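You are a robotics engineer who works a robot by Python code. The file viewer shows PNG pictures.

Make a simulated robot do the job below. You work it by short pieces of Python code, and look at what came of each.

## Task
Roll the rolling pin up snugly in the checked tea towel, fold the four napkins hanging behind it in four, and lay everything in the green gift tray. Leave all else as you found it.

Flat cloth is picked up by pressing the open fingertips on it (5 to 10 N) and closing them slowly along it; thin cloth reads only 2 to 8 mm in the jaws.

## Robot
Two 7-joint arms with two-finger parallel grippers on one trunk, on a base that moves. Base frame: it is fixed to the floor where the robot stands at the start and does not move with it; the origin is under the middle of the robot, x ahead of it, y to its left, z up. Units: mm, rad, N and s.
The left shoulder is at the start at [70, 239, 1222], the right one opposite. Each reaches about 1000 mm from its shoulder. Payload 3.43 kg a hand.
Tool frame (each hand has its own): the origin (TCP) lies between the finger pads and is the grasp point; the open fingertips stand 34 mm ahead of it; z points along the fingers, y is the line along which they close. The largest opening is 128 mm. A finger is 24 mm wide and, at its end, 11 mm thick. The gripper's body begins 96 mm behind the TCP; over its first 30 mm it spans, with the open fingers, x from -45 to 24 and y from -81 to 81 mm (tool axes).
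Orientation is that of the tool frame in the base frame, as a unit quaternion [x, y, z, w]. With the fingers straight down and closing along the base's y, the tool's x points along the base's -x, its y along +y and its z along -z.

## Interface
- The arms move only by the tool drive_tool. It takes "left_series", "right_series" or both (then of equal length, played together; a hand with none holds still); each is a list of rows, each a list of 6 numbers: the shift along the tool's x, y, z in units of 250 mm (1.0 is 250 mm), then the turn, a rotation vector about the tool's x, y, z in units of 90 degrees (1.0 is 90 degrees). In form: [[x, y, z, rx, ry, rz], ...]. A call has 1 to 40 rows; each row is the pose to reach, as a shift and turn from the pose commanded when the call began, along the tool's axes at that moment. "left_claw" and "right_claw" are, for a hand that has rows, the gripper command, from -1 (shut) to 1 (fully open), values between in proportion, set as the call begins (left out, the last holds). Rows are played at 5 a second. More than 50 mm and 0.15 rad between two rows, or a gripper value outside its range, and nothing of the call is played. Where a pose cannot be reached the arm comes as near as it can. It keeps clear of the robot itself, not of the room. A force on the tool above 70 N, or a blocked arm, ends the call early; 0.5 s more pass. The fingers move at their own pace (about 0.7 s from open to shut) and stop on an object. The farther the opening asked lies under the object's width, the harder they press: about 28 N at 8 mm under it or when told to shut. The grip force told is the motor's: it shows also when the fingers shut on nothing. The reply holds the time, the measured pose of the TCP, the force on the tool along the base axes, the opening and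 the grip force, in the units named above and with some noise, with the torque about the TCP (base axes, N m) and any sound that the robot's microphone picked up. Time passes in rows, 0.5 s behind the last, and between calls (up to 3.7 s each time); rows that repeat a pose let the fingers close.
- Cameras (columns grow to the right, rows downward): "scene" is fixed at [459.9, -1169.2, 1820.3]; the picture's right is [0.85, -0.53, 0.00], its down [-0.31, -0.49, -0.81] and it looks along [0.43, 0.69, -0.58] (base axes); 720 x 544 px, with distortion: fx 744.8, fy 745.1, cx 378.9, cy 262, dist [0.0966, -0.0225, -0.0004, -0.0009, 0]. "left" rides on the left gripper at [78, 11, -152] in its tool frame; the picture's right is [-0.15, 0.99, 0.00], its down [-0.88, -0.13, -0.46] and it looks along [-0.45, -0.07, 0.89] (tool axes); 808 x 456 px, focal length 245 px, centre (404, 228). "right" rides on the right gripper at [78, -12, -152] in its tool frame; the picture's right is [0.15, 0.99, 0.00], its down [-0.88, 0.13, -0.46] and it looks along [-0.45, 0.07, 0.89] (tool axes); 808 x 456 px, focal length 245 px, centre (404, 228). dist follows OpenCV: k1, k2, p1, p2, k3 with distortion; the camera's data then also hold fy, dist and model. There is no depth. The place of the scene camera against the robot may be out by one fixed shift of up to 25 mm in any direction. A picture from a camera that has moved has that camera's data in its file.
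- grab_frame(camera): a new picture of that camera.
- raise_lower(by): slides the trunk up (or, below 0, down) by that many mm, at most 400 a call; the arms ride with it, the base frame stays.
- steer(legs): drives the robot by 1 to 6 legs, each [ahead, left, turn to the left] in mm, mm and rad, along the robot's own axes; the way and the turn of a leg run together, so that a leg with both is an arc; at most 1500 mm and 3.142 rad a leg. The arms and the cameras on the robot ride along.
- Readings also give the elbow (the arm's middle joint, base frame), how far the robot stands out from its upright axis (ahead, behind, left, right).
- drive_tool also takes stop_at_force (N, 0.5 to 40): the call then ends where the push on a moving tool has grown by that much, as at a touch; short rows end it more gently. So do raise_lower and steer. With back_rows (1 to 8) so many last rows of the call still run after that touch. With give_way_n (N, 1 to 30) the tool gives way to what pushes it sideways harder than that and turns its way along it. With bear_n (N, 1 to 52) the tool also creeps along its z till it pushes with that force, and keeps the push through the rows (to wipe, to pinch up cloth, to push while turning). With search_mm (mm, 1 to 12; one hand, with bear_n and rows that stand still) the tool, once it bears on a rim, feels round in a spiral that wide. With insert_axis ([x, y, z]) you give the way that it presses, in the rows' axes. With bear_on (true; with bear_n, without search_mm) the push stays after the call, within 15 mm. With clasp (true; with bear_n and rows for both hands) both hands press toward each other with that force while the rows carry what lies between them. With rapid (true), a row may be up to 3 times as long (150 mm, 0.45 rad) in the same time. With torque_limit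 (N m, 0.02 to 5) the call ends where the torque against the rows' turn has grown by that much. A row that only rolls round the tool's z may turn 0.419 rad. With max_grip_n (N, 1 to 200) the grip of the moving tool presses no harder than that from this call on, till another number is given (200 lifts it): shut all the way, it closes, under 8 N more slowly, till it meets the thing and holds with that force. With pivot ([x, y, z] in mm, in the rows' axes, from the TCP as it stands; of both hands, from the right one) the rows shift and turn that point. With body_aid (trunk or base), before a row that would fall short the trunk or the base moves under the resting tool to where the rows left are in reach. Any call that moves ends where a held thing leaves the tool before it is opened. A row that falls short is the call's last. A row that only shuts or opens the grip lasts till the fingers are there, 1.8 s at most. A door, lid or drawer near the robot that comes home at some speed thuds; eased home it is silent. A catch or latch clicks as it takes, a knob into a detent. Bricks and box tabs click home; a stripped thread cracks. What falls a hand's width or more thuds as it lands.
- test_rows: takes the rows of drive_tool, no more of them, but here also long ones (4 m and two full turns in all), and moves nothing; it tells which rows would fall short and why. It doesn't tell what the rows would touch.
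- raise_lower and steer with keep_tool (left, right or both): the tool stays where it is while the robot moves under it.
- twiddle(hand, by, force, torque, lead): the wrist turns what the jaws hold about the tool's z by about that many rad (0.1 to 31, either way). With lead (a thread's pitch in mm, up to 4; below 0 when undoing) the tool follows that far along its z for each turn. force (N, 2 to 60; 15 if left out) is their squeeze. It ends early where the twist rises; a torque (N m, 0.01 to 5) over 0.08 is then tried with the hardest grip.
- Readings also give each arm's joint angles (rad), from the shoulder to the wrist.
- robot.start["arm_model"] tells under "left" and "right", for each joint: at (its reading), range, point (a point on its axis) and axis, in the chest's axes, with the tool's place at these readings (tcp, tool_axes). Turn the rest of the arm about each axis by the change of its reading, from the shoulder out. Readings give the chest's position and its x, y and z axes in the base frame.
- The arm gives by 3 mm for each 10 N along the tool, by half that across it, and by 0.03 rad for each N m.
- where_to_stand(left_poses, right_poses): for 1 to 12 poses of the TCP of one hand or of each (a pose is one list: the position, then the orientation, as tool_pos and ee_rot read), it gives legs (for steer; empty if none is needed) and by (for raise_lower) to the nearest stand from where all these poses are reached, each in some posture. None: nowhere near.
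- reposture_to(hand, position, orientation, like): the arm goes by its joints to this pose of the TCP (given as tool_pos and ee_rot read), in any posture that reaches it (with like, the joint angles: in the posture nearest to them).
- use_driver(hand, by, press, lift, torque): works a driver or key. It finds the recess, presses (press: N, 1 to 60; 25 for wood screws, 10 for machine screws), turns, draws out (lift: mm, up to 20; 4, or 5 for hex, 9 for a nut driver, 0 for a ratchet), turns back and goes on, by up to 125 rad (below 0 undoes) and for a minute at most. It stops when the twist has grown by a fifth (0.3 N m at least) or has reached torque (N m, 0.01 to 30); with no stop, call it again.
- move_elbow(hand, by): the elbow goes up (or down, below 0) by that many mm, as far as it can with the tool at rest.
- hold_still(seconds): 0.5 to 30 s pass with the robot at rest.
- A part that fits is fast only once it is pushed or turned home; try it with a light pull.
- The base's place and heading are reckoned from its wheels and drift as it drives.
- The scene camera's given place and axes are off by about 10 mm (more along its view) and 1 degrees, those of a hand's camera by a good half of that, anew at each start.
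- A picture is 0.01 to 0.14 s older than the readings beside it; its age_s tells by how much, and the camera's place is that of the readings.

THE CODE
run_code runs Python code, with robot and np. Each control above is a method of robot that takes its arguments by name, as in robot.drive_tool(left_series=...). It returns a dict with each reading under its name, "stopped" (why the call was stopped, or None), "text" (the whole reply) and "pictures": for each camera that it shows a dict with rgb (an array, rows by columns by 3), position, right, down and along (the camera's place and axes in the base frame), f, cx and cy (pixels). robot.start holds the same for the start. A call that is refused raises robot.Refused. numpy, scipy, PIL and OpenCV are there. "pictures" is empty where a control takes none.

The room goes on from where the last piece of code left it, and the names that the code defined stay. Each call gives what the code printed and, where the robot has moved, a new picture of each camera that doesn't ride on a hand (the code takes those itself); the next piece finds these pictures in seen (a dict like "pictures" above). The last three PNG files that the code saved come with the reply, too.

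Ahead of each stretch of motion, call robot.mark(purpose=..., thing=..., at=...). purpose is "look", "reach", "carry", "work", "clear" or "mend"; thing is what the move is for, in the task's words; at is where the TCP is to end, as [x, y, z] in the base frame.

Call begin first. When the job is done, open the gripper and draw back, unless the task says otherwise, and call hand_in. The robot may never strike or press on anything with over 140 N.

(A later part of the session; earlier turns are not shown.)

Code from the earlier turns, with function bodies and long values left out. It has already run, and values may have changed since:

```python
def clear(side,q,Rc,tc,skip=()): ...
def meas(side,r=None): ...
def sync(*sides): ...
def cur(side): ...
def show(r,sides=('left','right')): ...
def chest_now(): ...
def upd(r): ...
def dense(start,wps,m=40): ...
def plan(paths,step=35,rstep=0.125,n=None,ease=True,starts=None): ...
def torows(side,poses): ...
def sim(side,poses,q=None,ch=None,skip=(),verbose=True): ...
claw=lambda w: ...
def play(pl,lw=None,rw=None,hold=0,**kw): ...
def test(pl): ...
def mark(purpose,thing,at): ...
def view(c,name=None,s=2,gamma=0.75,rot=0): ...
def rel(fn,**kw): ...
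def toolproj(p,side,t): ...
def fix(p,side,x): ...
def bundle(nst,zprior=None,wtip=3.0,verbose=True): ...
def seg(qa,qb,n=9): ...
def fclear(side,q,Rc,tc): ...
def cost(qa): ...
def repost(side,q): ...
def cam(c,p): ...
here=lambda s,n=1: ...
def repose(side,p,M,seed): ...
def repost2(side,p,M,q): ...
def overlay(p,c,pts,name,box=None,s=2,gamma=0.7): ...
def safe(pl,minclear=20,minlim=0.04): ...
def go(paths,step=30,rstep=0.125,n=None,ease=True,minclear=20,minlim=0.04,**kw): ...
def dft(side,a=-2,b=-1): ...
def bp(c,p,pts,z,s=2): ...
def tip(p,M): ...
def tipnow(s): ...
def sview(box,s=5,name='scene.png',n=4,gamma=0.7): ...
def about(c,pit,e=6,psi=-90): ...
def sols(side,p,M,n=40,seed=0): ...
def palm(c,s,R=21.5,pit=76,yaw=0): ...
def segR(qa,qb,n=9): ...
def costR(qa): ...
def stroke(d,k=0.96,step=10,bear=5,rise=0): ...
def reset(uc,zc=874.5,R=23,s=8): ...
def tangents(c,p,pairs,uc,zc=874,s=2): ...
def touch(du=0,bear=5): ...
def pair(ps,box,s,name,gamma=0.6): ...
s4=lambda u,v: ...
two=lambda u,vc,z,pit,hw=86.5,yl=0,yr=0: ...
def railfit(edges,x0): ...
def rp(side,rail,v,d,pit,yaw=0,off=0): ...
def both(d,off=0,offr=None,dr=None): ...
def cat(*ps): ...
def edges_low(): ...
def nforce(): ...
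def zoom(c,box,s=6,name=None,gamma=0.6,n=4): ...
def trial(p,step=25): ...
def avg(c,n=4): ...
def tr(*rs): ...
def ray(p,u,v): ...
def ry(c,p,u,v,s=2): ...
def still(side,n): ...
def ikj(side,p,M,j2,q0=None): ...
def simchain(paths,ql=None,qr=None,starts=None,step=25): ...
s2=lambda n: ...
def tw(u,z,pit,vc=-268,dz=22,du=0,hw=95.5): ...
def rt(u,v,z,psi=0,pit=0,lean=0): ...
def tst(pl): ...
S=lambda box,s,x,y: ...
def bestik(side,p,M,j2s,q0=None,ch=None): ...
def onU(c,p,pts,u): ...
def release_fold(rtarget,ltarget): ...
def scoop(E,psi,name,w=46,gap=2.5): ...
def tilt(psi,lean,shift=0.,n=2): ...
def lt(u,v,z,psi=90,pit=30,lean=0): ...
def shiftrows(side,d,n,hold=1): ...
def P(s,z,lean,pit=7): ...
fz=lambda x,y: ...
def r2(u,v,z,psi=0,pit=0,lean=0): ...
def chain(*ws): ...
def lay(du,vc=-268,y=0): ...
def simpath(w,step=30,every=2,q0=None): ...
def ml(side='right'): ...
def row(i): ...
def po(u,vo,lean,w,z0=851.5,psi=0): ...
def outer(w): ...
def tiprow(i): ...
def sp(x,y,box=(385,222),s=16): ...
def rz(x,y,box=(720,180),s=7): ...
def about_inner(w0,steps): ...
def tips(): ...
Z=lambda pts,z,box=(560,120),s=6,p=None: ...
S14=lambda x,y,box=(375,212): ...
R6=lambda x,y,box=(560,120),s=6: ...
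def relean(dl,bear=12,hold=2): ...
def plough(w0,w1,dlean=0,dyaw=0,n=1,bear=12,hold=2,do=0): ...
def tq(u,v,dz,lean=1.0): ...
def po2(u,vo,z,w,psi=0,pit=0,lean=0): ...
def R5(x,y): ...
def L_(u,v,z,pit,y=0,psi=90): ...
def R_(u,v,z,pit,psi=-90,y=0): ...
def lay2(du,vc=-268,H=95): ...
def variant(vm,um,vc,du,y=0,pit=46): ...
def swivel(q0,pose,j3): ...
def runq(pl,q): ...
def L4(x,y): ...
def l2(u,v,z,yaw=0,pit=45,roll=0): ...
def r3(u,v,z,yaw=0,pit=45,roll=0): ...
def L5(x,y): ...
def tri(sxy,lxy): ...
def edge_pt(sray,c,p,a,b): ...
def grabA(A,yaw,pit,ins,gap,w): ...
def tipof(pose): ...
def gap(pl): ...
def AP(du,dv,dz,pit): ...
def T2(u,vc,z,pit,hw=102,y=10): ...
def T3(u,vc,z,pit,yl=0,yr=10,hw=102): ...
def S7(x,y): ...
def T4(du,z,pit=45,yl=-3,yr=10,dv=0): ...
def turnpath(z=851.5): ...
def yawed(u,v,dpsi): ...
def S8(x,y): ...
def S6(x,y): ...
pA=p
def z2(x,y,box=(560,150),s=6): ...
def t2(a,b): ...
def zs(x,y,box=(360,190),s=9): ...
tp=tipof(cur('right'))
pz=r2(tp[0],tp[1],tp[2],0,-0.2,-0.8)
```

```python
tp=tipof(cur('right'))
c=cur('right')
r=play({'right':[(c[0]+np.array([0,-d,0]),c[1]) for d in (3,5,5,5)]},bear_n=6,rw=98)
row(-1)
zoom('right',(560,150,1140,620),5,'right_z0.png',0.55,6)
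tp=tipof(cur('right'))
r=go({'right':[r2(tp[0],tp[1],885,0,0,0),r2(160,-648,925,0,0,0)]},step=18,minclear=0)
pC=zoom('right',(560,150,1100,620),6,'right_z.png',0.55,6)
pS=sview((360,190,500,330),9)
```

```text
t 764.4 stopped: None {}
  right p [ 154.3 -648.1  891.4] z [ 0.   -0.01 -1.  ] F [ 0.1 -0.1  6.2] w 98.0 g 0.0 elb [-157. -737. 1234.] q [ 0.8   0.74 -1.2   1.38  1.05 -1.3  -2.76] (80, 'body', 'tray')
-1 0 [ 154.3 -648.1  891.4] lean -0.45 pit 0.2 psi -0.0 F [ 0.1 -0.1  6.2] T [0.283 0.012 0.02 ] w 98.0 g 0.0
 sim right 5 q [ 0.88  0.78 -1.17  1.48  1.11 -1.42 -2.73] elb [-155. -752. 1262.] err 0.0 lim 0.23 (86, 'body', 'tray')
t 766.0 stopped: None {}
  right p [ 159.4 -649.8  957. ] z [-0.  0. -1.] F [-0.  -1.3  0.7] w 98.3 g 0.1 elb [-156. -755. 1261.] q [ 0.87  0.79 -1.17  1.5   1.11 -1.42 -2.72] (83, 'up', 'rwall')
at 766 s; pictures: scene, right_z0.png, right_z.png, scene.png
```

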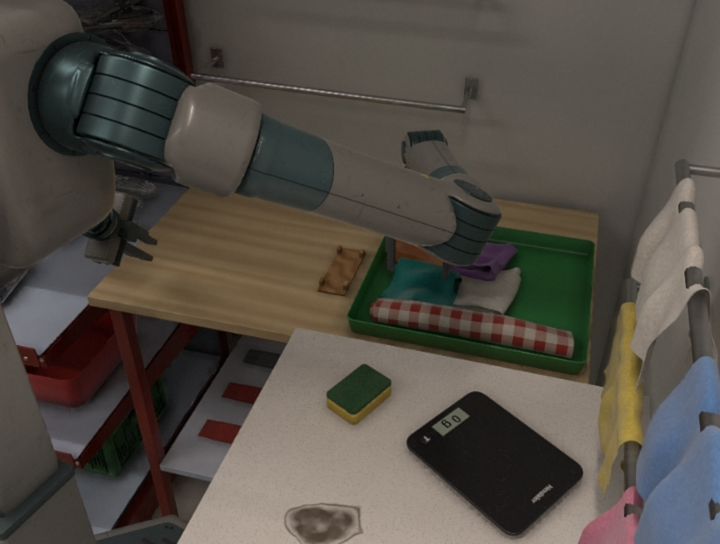

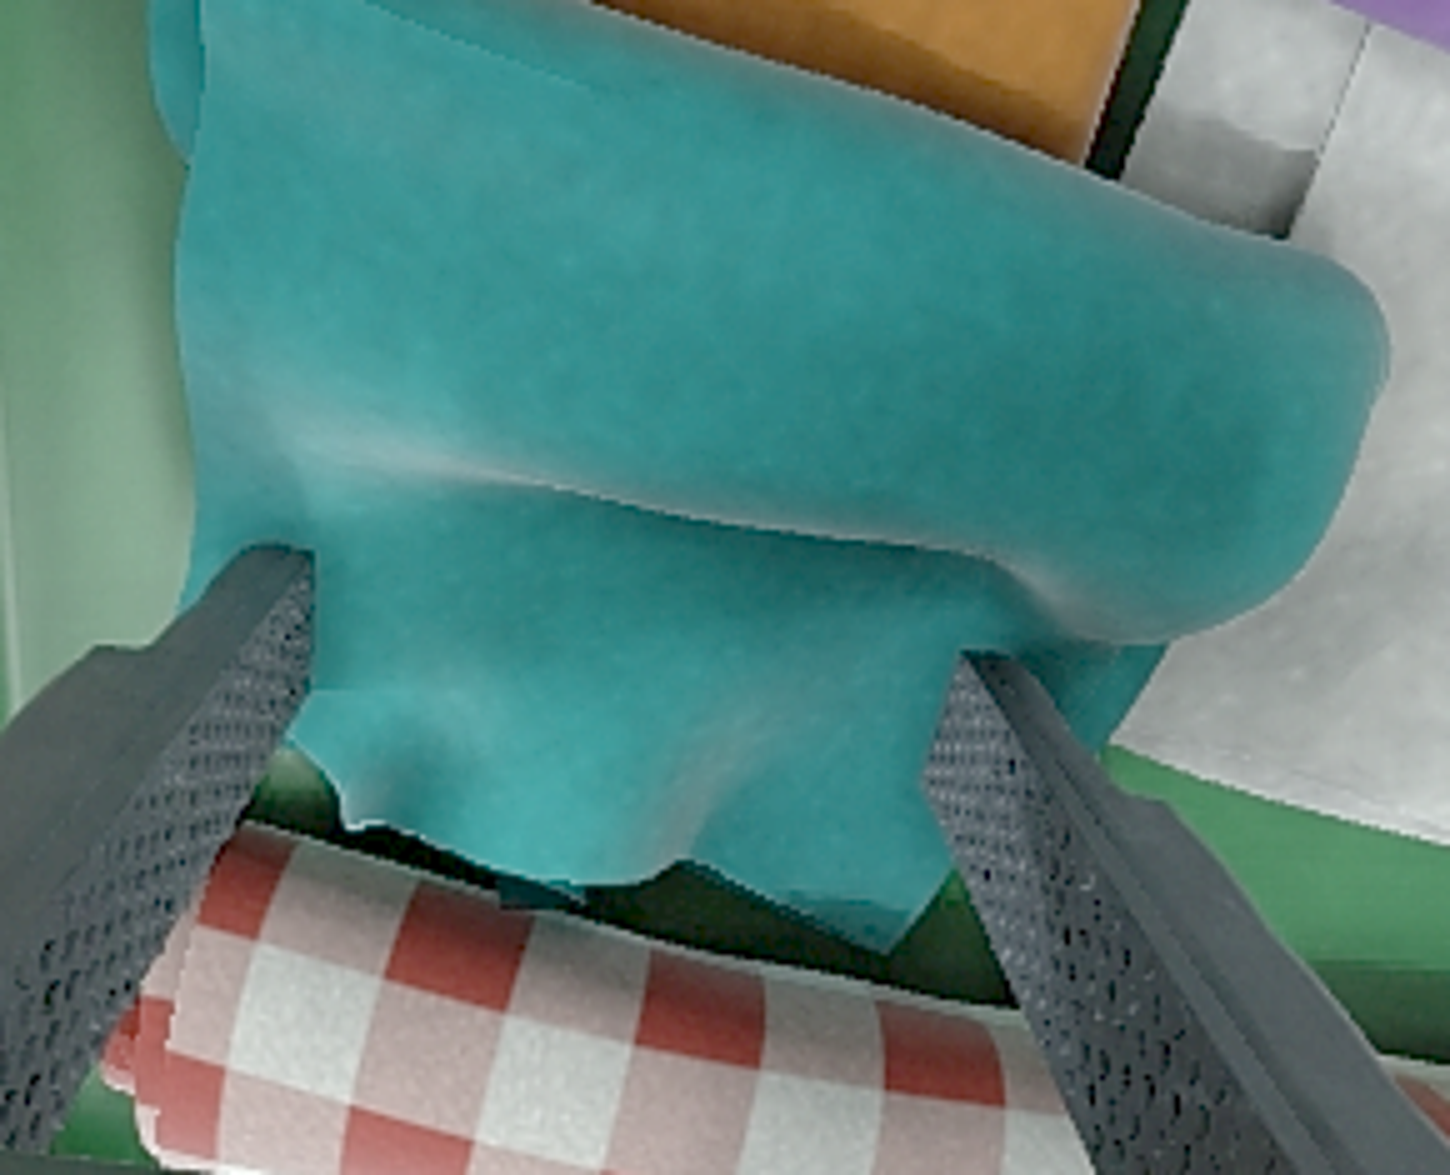

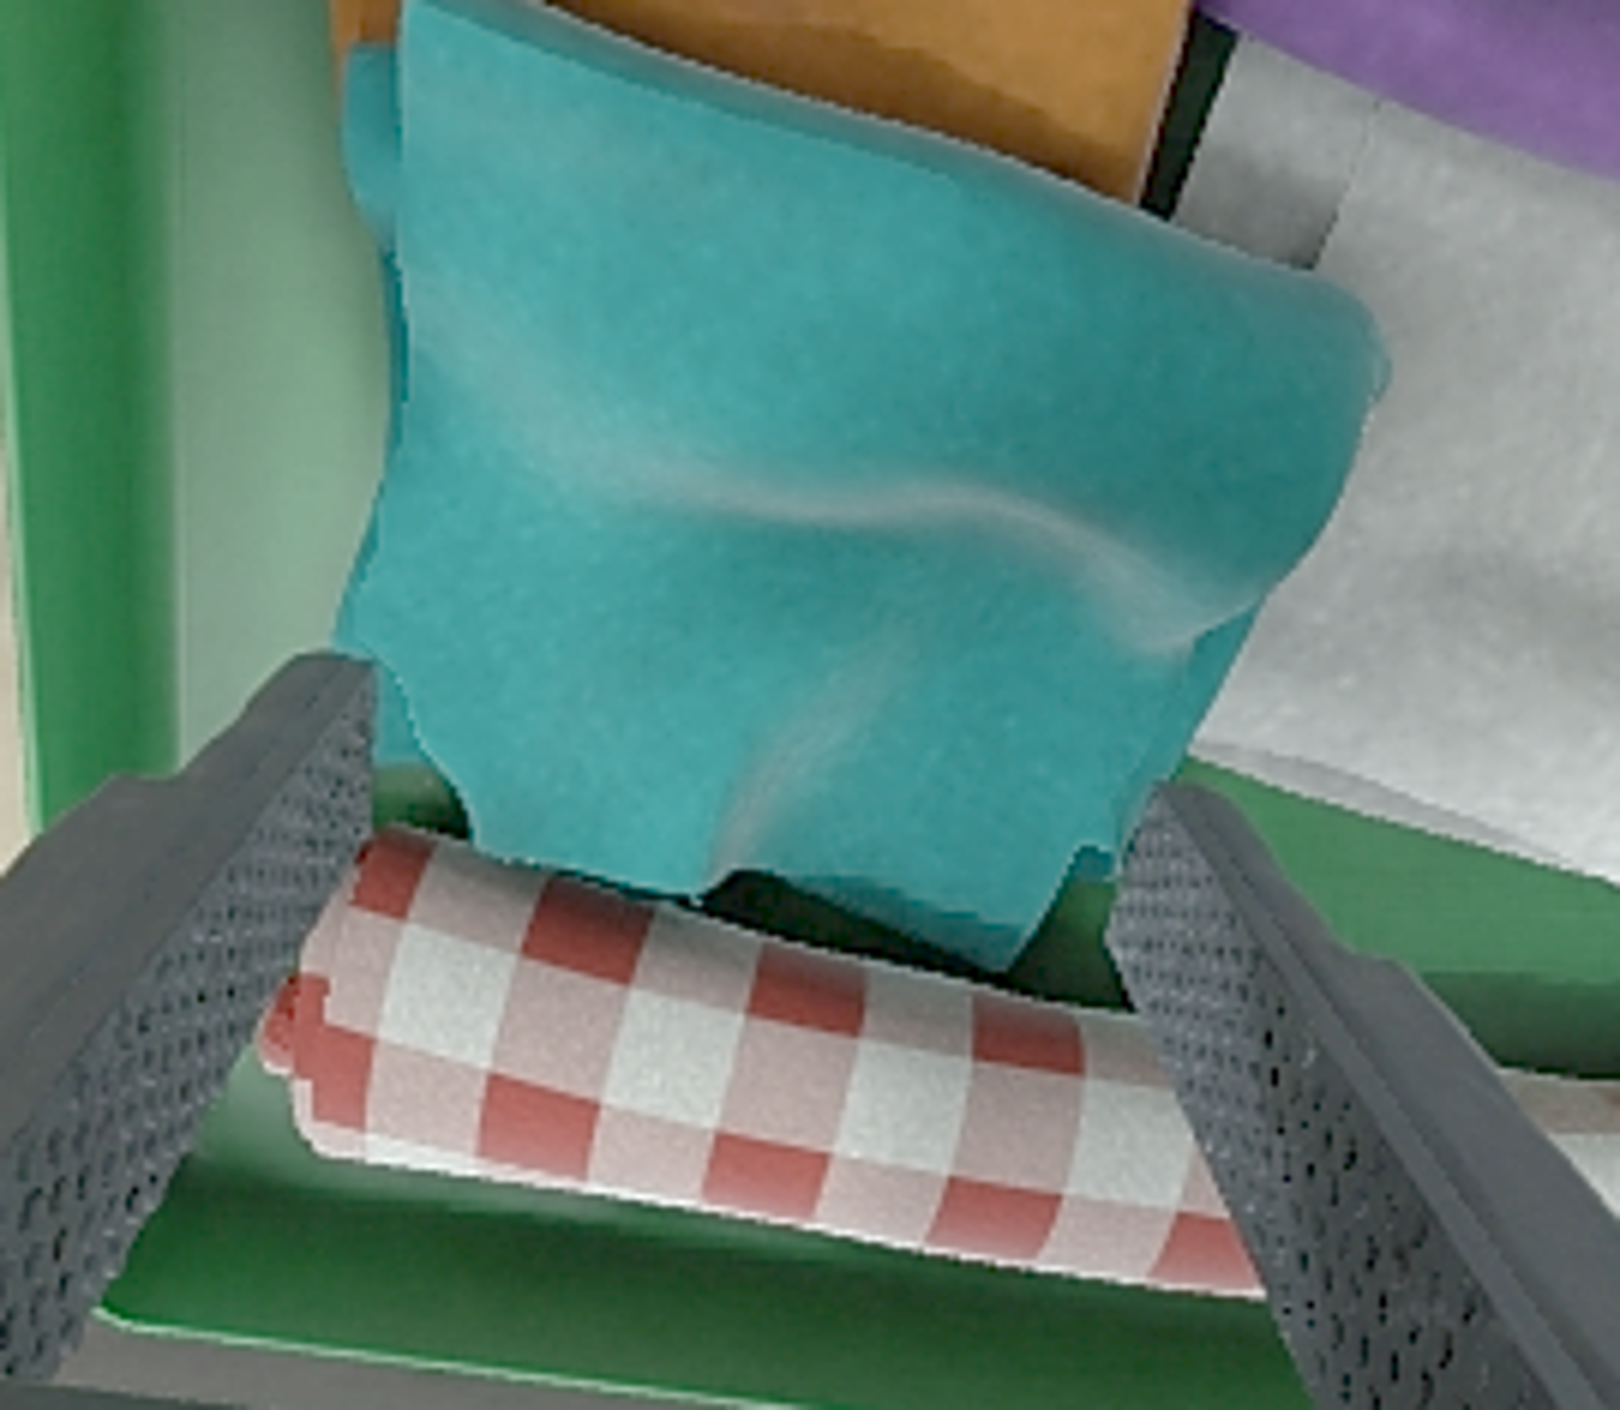

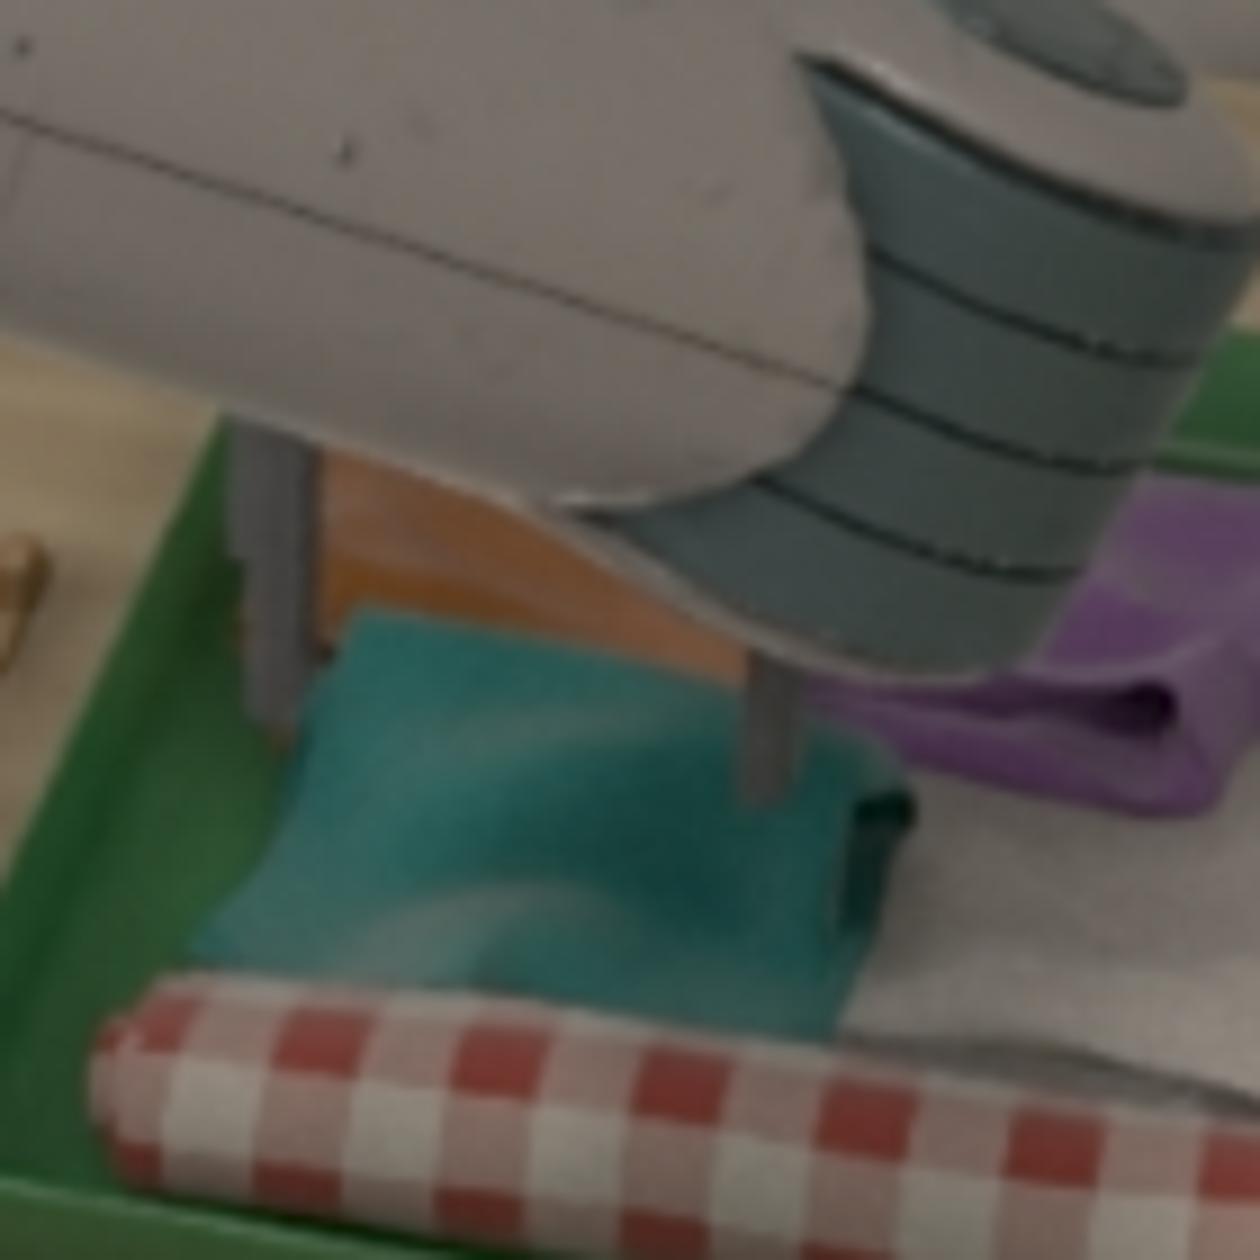

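```python
mark('clear','teal napkin',(130,-540,965))
pD=pC
r=go({'right':[r2(135,-540,930,0,3,0)]},step=25,minclear=10)
pE=view('right')
zoom('right',(820,100,1360,570),6,'right_z.png',0.55,6)
pS=sview((335,200,600,360),5)
```

```text
sim right 6 q [ 0.82  0.73 -1.2   1.75  0.98 -1.47 -2.43] elb [-152. -736. 1238.] err 0.0 lim 0.3 (86, 'up', 'rwall')
t 767.6 stopped: None {}
  right p [ 132.8 -541.3  962.6] z [ 0.05  0.   -1.  ] F [ 0.2 -1.3  0.5] w 98.3 g 0.1 elb [-152. -737. 1238.] q [ 0.82  0.74 -1.2   1.76  0.98 -1.47 -2.42] (100, 'up', 'rwall')
at 768 s; pictures: scene, right.png, right_z.png, scene.png
```

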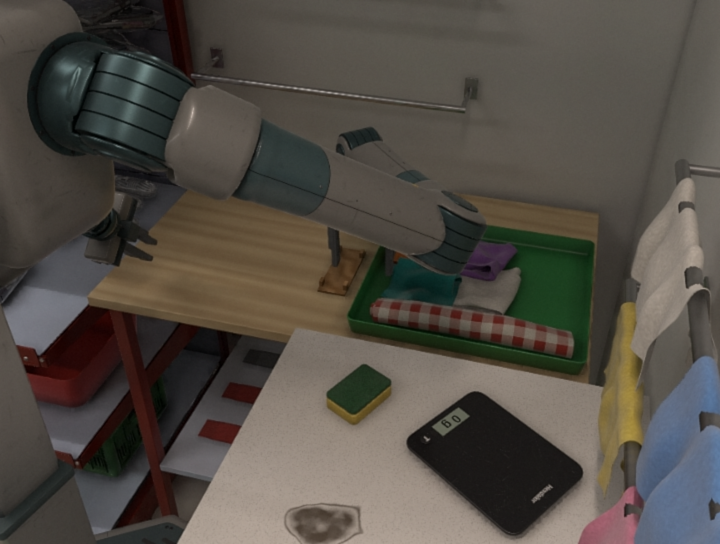

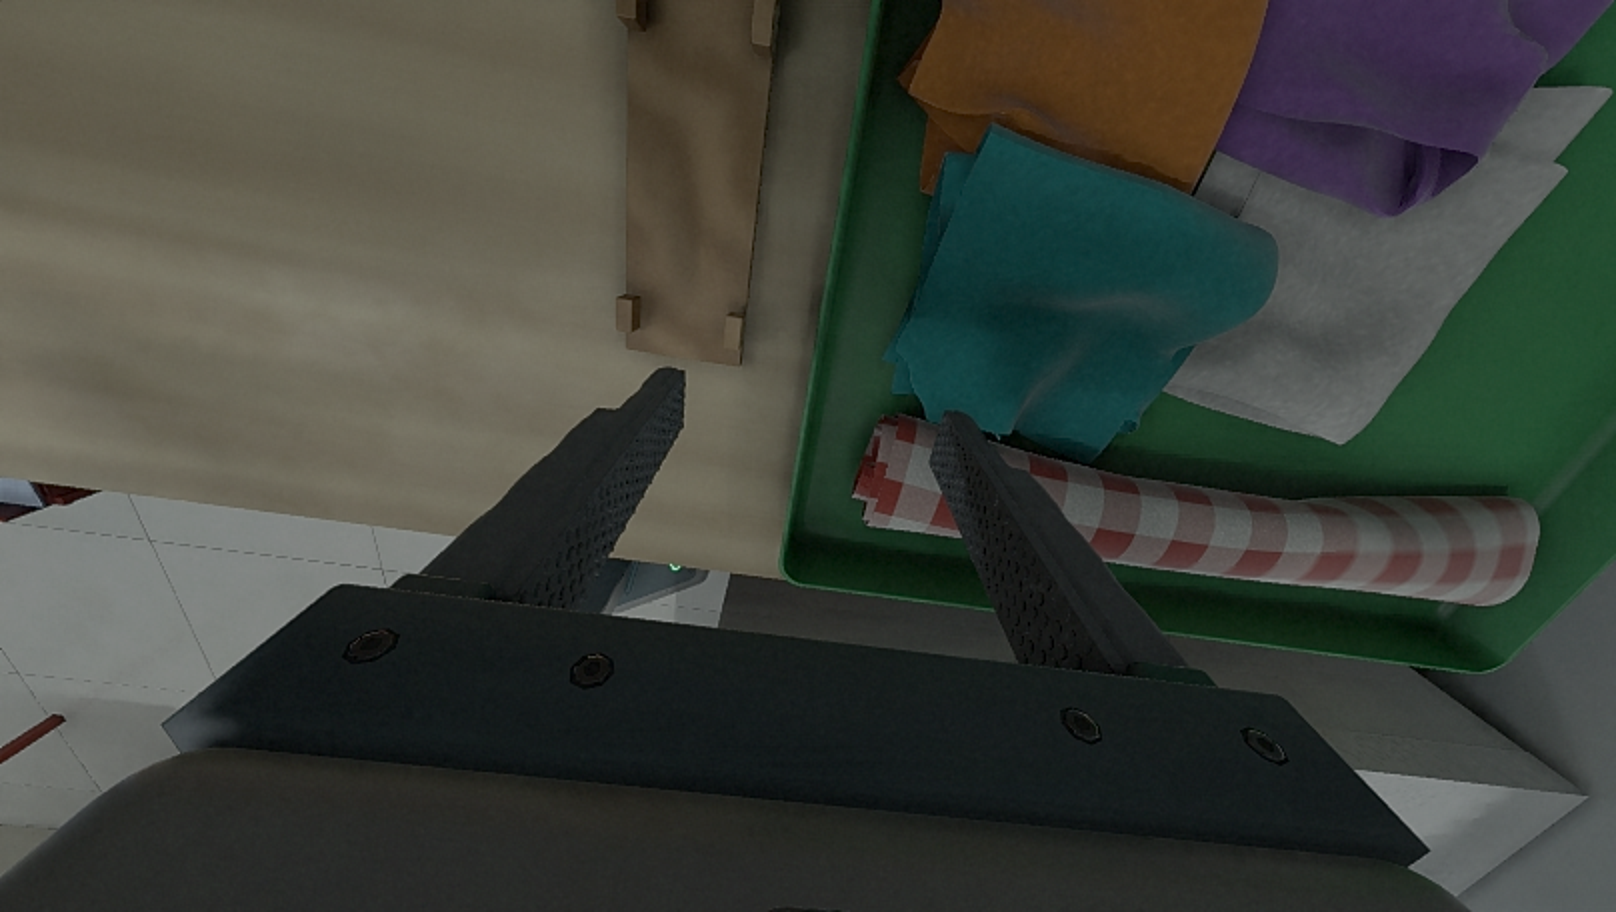

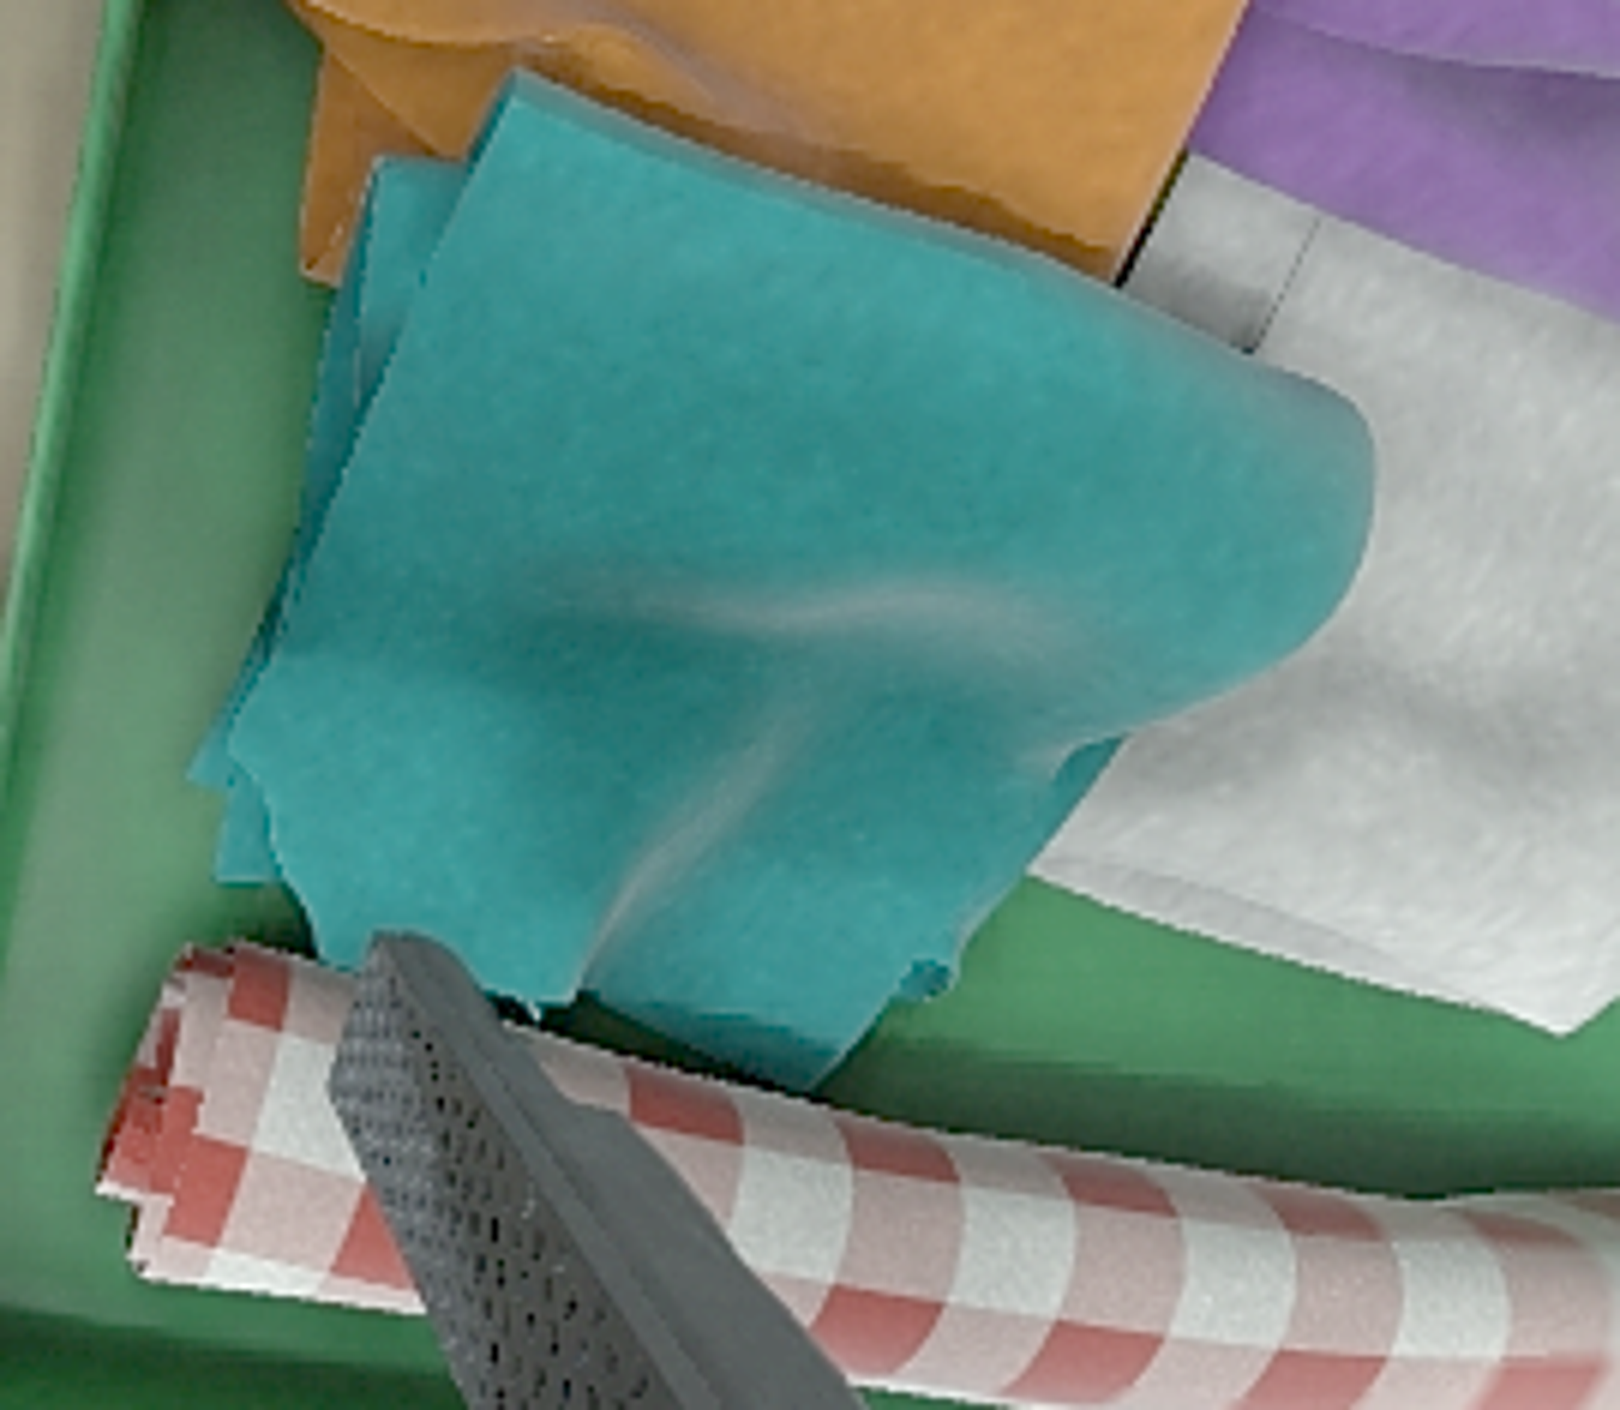

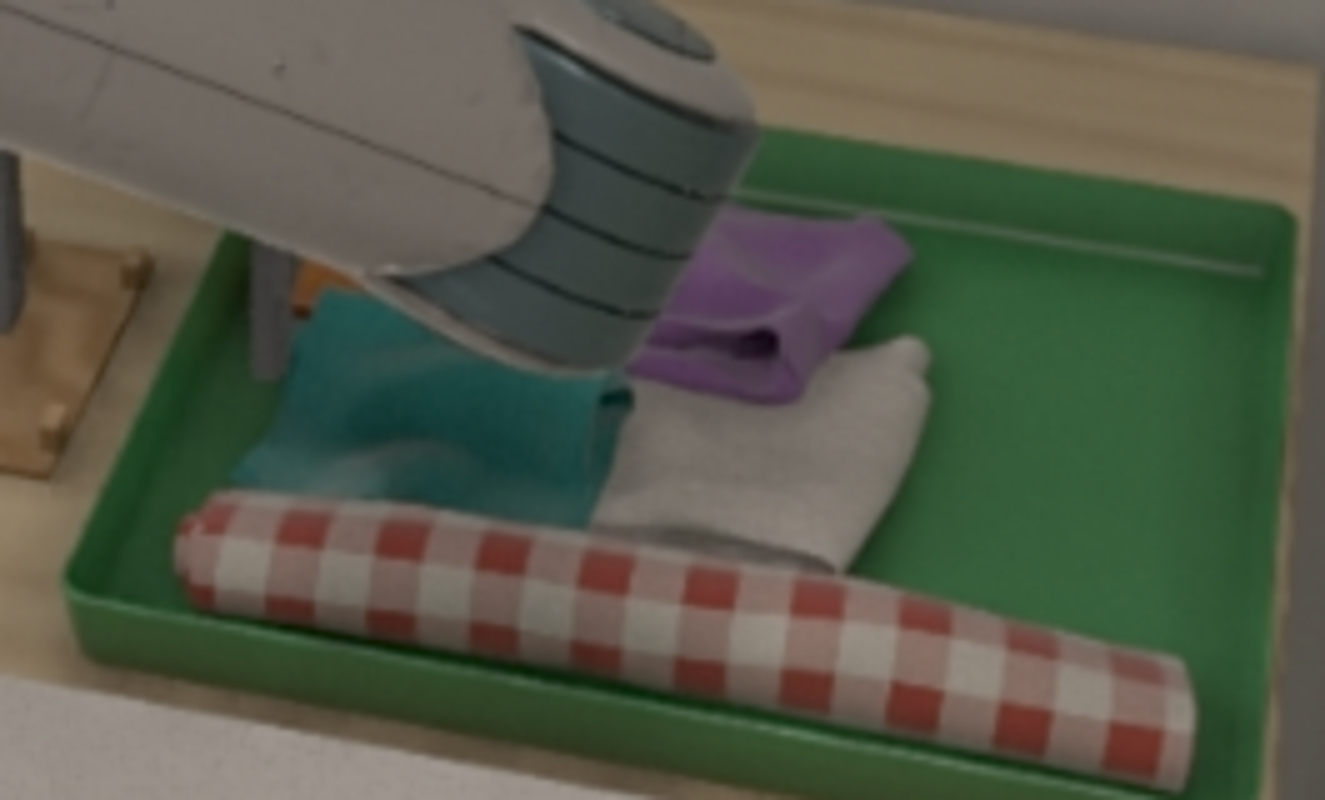

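```python
def tDE(a,b): return tr(ry('right',pD,*z2(*a)),ry('right',pE,*z2(*b,box=(820,100))))
for k,a,b in (('foldL_out',(403,0),(517,68)),('foldL_in',(347,45),(380,158)),('topL',(335,632),(230,740)),('topL2',(475,845),(320,955)),('headR',(1010,970),(805,1088)),('tailR',(1110,875),(945,990)),('foldR',(1345,295),(1345,400)),('rightbulge',(1330,510),(1345,600)),('innercorner',(700,905),(537,1015)),('ridge',(950,495),(900,600))):
    print(k,tDE(a,b))
for k,b in (('tailL',(218,880)),('tailL2',(190,778))):
    print(k,bp('right',pE,[z2(*b,box=(820,100))],858))
zoom('right',(860,300,1060,460),14,'right_z.png',0.55,8)
```

```text
foldL_out (array([ 245.5, -592.5,  890.8]), [1.6, 1.6])
foldL_in (array([ 238.4, -581.8,  872. ]), [0.2, 0.2])
topL (array([ 155.6, -580.9,  866. ]), [0.2, 0.2])
topL2 (array([ 120.3, -605.8,  863.7]), [0.4, 0.4])
headR (array([ 105. , -707.8,  853.2]), [0.2, 0.2])
tailR (array([ 131.2, -718.3,  862.6]), [0.2, 0.2])
foldR (array([ 229.3, -719.5,  883.8]), [0.5, 0.5])
rightbulge (array([ 203.9, -721.2,  897.9]), [0.2, 0.2])
innercorner (array([ 115.6, -646.6,  865.3]), [0.4, 0.4])
ridge (array([ 194.2, -673.5,  877.4]), [0.3, 0.3])
tailL [[ 129.8 -586.   858. ]]
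tailL2 [[ 146.8 -577.2  858. ]]
at 768 s; pictures: right_z.png
```

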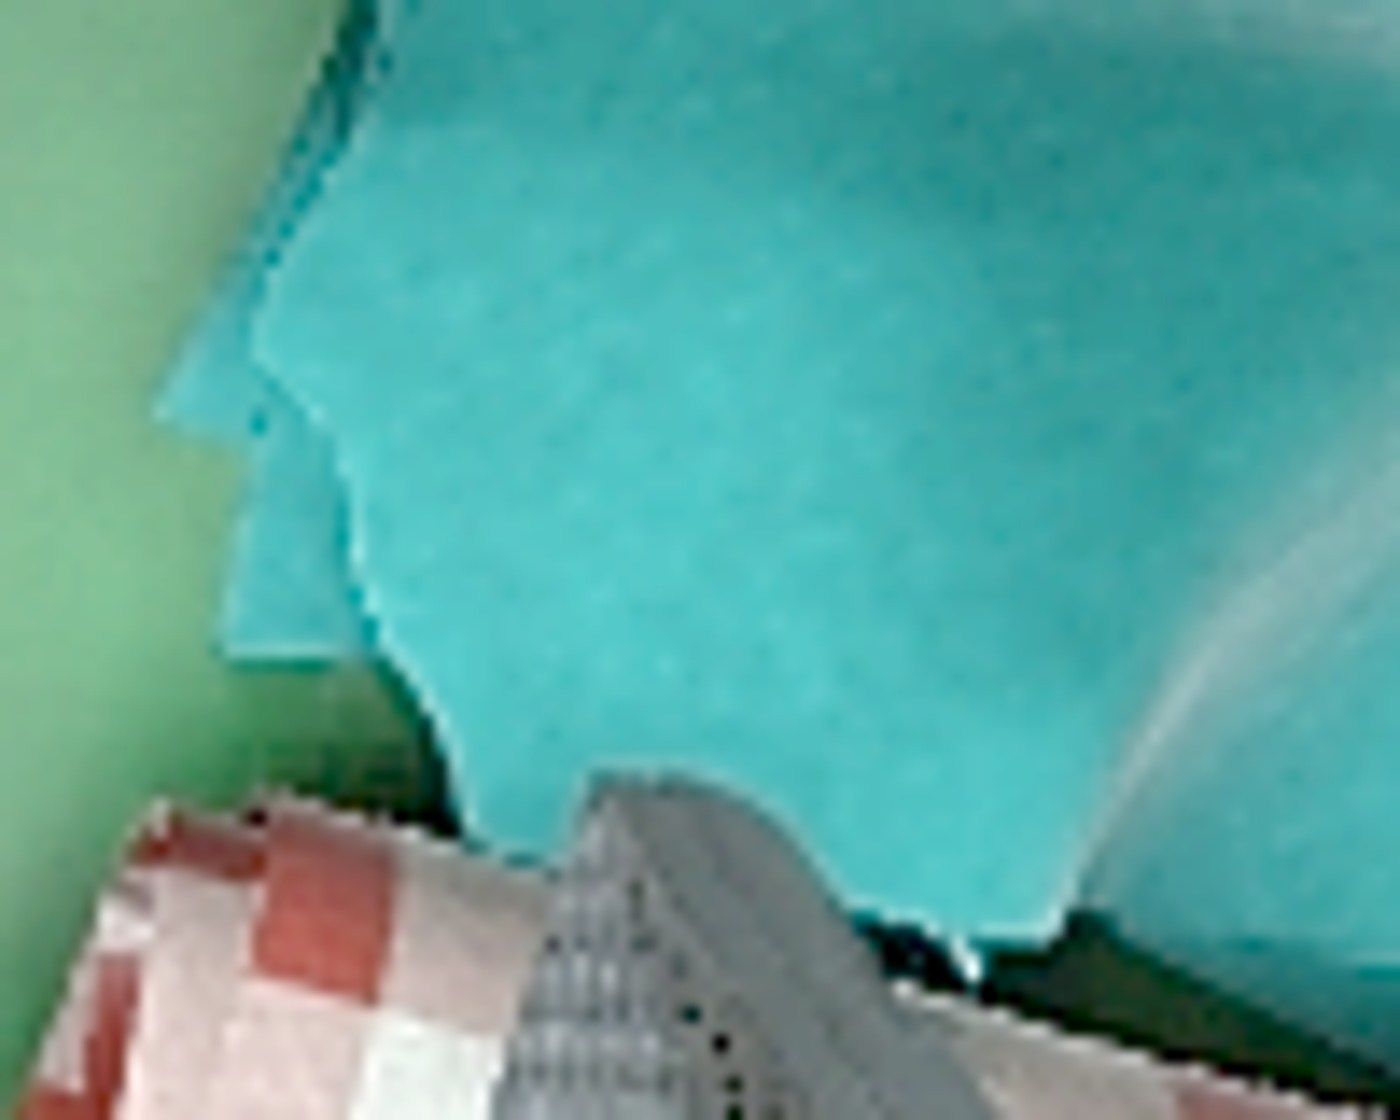

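```python
pl=plan({'right':[r3(235,-632,935,0,0),r3(235,-632,860,0,0),r3(258,-632,860,0,0),r3(200,-635,935,0,0),r3(90,-640,935,0,-2),r3(90,-640,858,0,-2),r3(90,-585,858,0,-2)]},step=40,rstep=0.14)
print(safe(pl,0))
# roll outline near the left end, from the two last hand pictures
for nm,p_,box,pts in (('D',pD,(560,150),[(700,905),(850,935),(1000,975),(700,1210),(850,1235),(500,850),(500,1180)]),):
    for x,y in pts:
        a,d=ry('right',p_,*z2(x,y,box))
        # signed distance of ray from the roll axis candidates
        n=np.array([d[2],0,-d[0]]);n/=np.linalg.norm(n)
        P=a+d*(883-a[2])/d[2]
        print(nm,(x,y),P.round(1),'u axis if r=26:',(P[0]-26/abs(n[0])).round(1) if y<1000 else (P[0]+26/abs(n[0])).round(1))
```

```text
sim right 24 q [ 0.56  0.71 -0.93  1.63  0.87 -1.52 -1.09] elb [-208. -717. 1178.] err 0.0 lim 0.4 (76, 'body', 'tray')
True
D (700, 905) [ 124.1 -646.2  883. ] u axis if r=26: 95.0
D (850, 935) [ 122.5 -671.7  883. ] u axis if r=26: 93.3
D (1000, 975) [ 119.1 -698.1  883. ] u axis if r=26: 89.7
D (700, 1210) [  61.6 -655.   883. ] u axis if r=26: 94.7
D (850, 1235) [  60.4 -683.4  883. ] u axis if r=26: 93.6
D (500, 850) [ 128.8 -612.7  883. ] u axis if r=26: 99.9
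D (500, 1180) [  62.5 -618.   883. ] u axis if r=26: 95.6
at 768 s; pictures: scene
```

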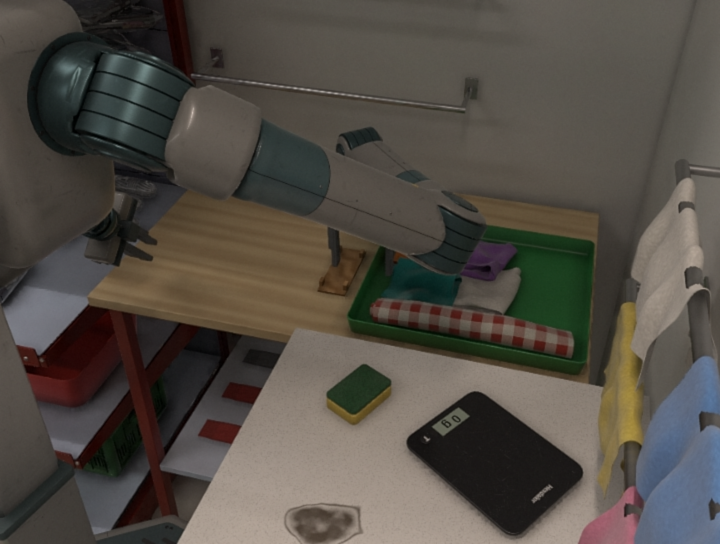

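```python
from scipy.optimize import least_squares
obs=[]
for p_,box,pts in ((pD,(560,150),[(700,905),(850,935),(1000,975),(700,1210),(850,1235),(500,850),(500,1180)]),
                   (pA,(560,150),[(1165,150),(1130,290),(1105,385),(1520,180),(1440,420),(1370,620),(1300,850)]),
                   (pE,(820,100),[(700,1058),(900,1115),(300,948),(400,1312),(950,1395)])):
    for x,y in pts: obs.append(ry('right',p_,*z2(x,y,box)))
def res(x):
    u0,su,zc,r_=x;ax=np.array([su,1,0]);ax/=np.linalg.norm(ax);P=np.array([u0,-640,zc]);o=[]
    for a,d in obs:
        n=np.cross(ax,d);n/=np.linalg.norm(n);o.append(abs(n@(a-P))-r_)
    return o
s_=least_squares(res,[88,0,881,25]);print(s_.x.round(2),np.round(s_.fun,1))
```

```text
[ 89.52   0.06 873.73  26.85] [ 0.2  0.1 -1.9  0.1 -0.1  3.   1.   0.3 -1.  -1.7 -4.6 -1.9  0.3  4.6 -0.3 -3.2  4.5  2.1 -1.3]
at 768 s; pictures: none, as the robot has not moved
```

```python
mark('mend','teal napkin',(235,-632,894))
r=go({'right':[r2(175,-585,945,-35,1,0),r3(235,-632,925,0,0)]},step=30,rstep=0.14,minclear=10,rw=128)
pF=view('right')
zoom('right',(540,130,1120,600),5,'right_z.png',0.55,6)
pS=sview((335,200,600,360),5)
```

```text
sim right 13 q [ 0.85  0.55 -0.92  1.2   0.94 -1.54 -1.33] elb [ -98. -685. 1225.] err 0.0 lim 0.46 (103, 'up', 'rwall')
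t 770.7 stopped: None {}
  right p [ 234.2 -633.2  957.1] z [-0.  0. -1.] F [-0.5 -0.5  0.8] w 128.0 g 0.1 elb [-100. -689. 1224.] q [ 0.84  0.56 -0.92  1.23  0.95 -1.54 -1.32] (146, 'body', 'tray')
at 771 s; pictures: scene, right.png, right_z.png, scene.png
```

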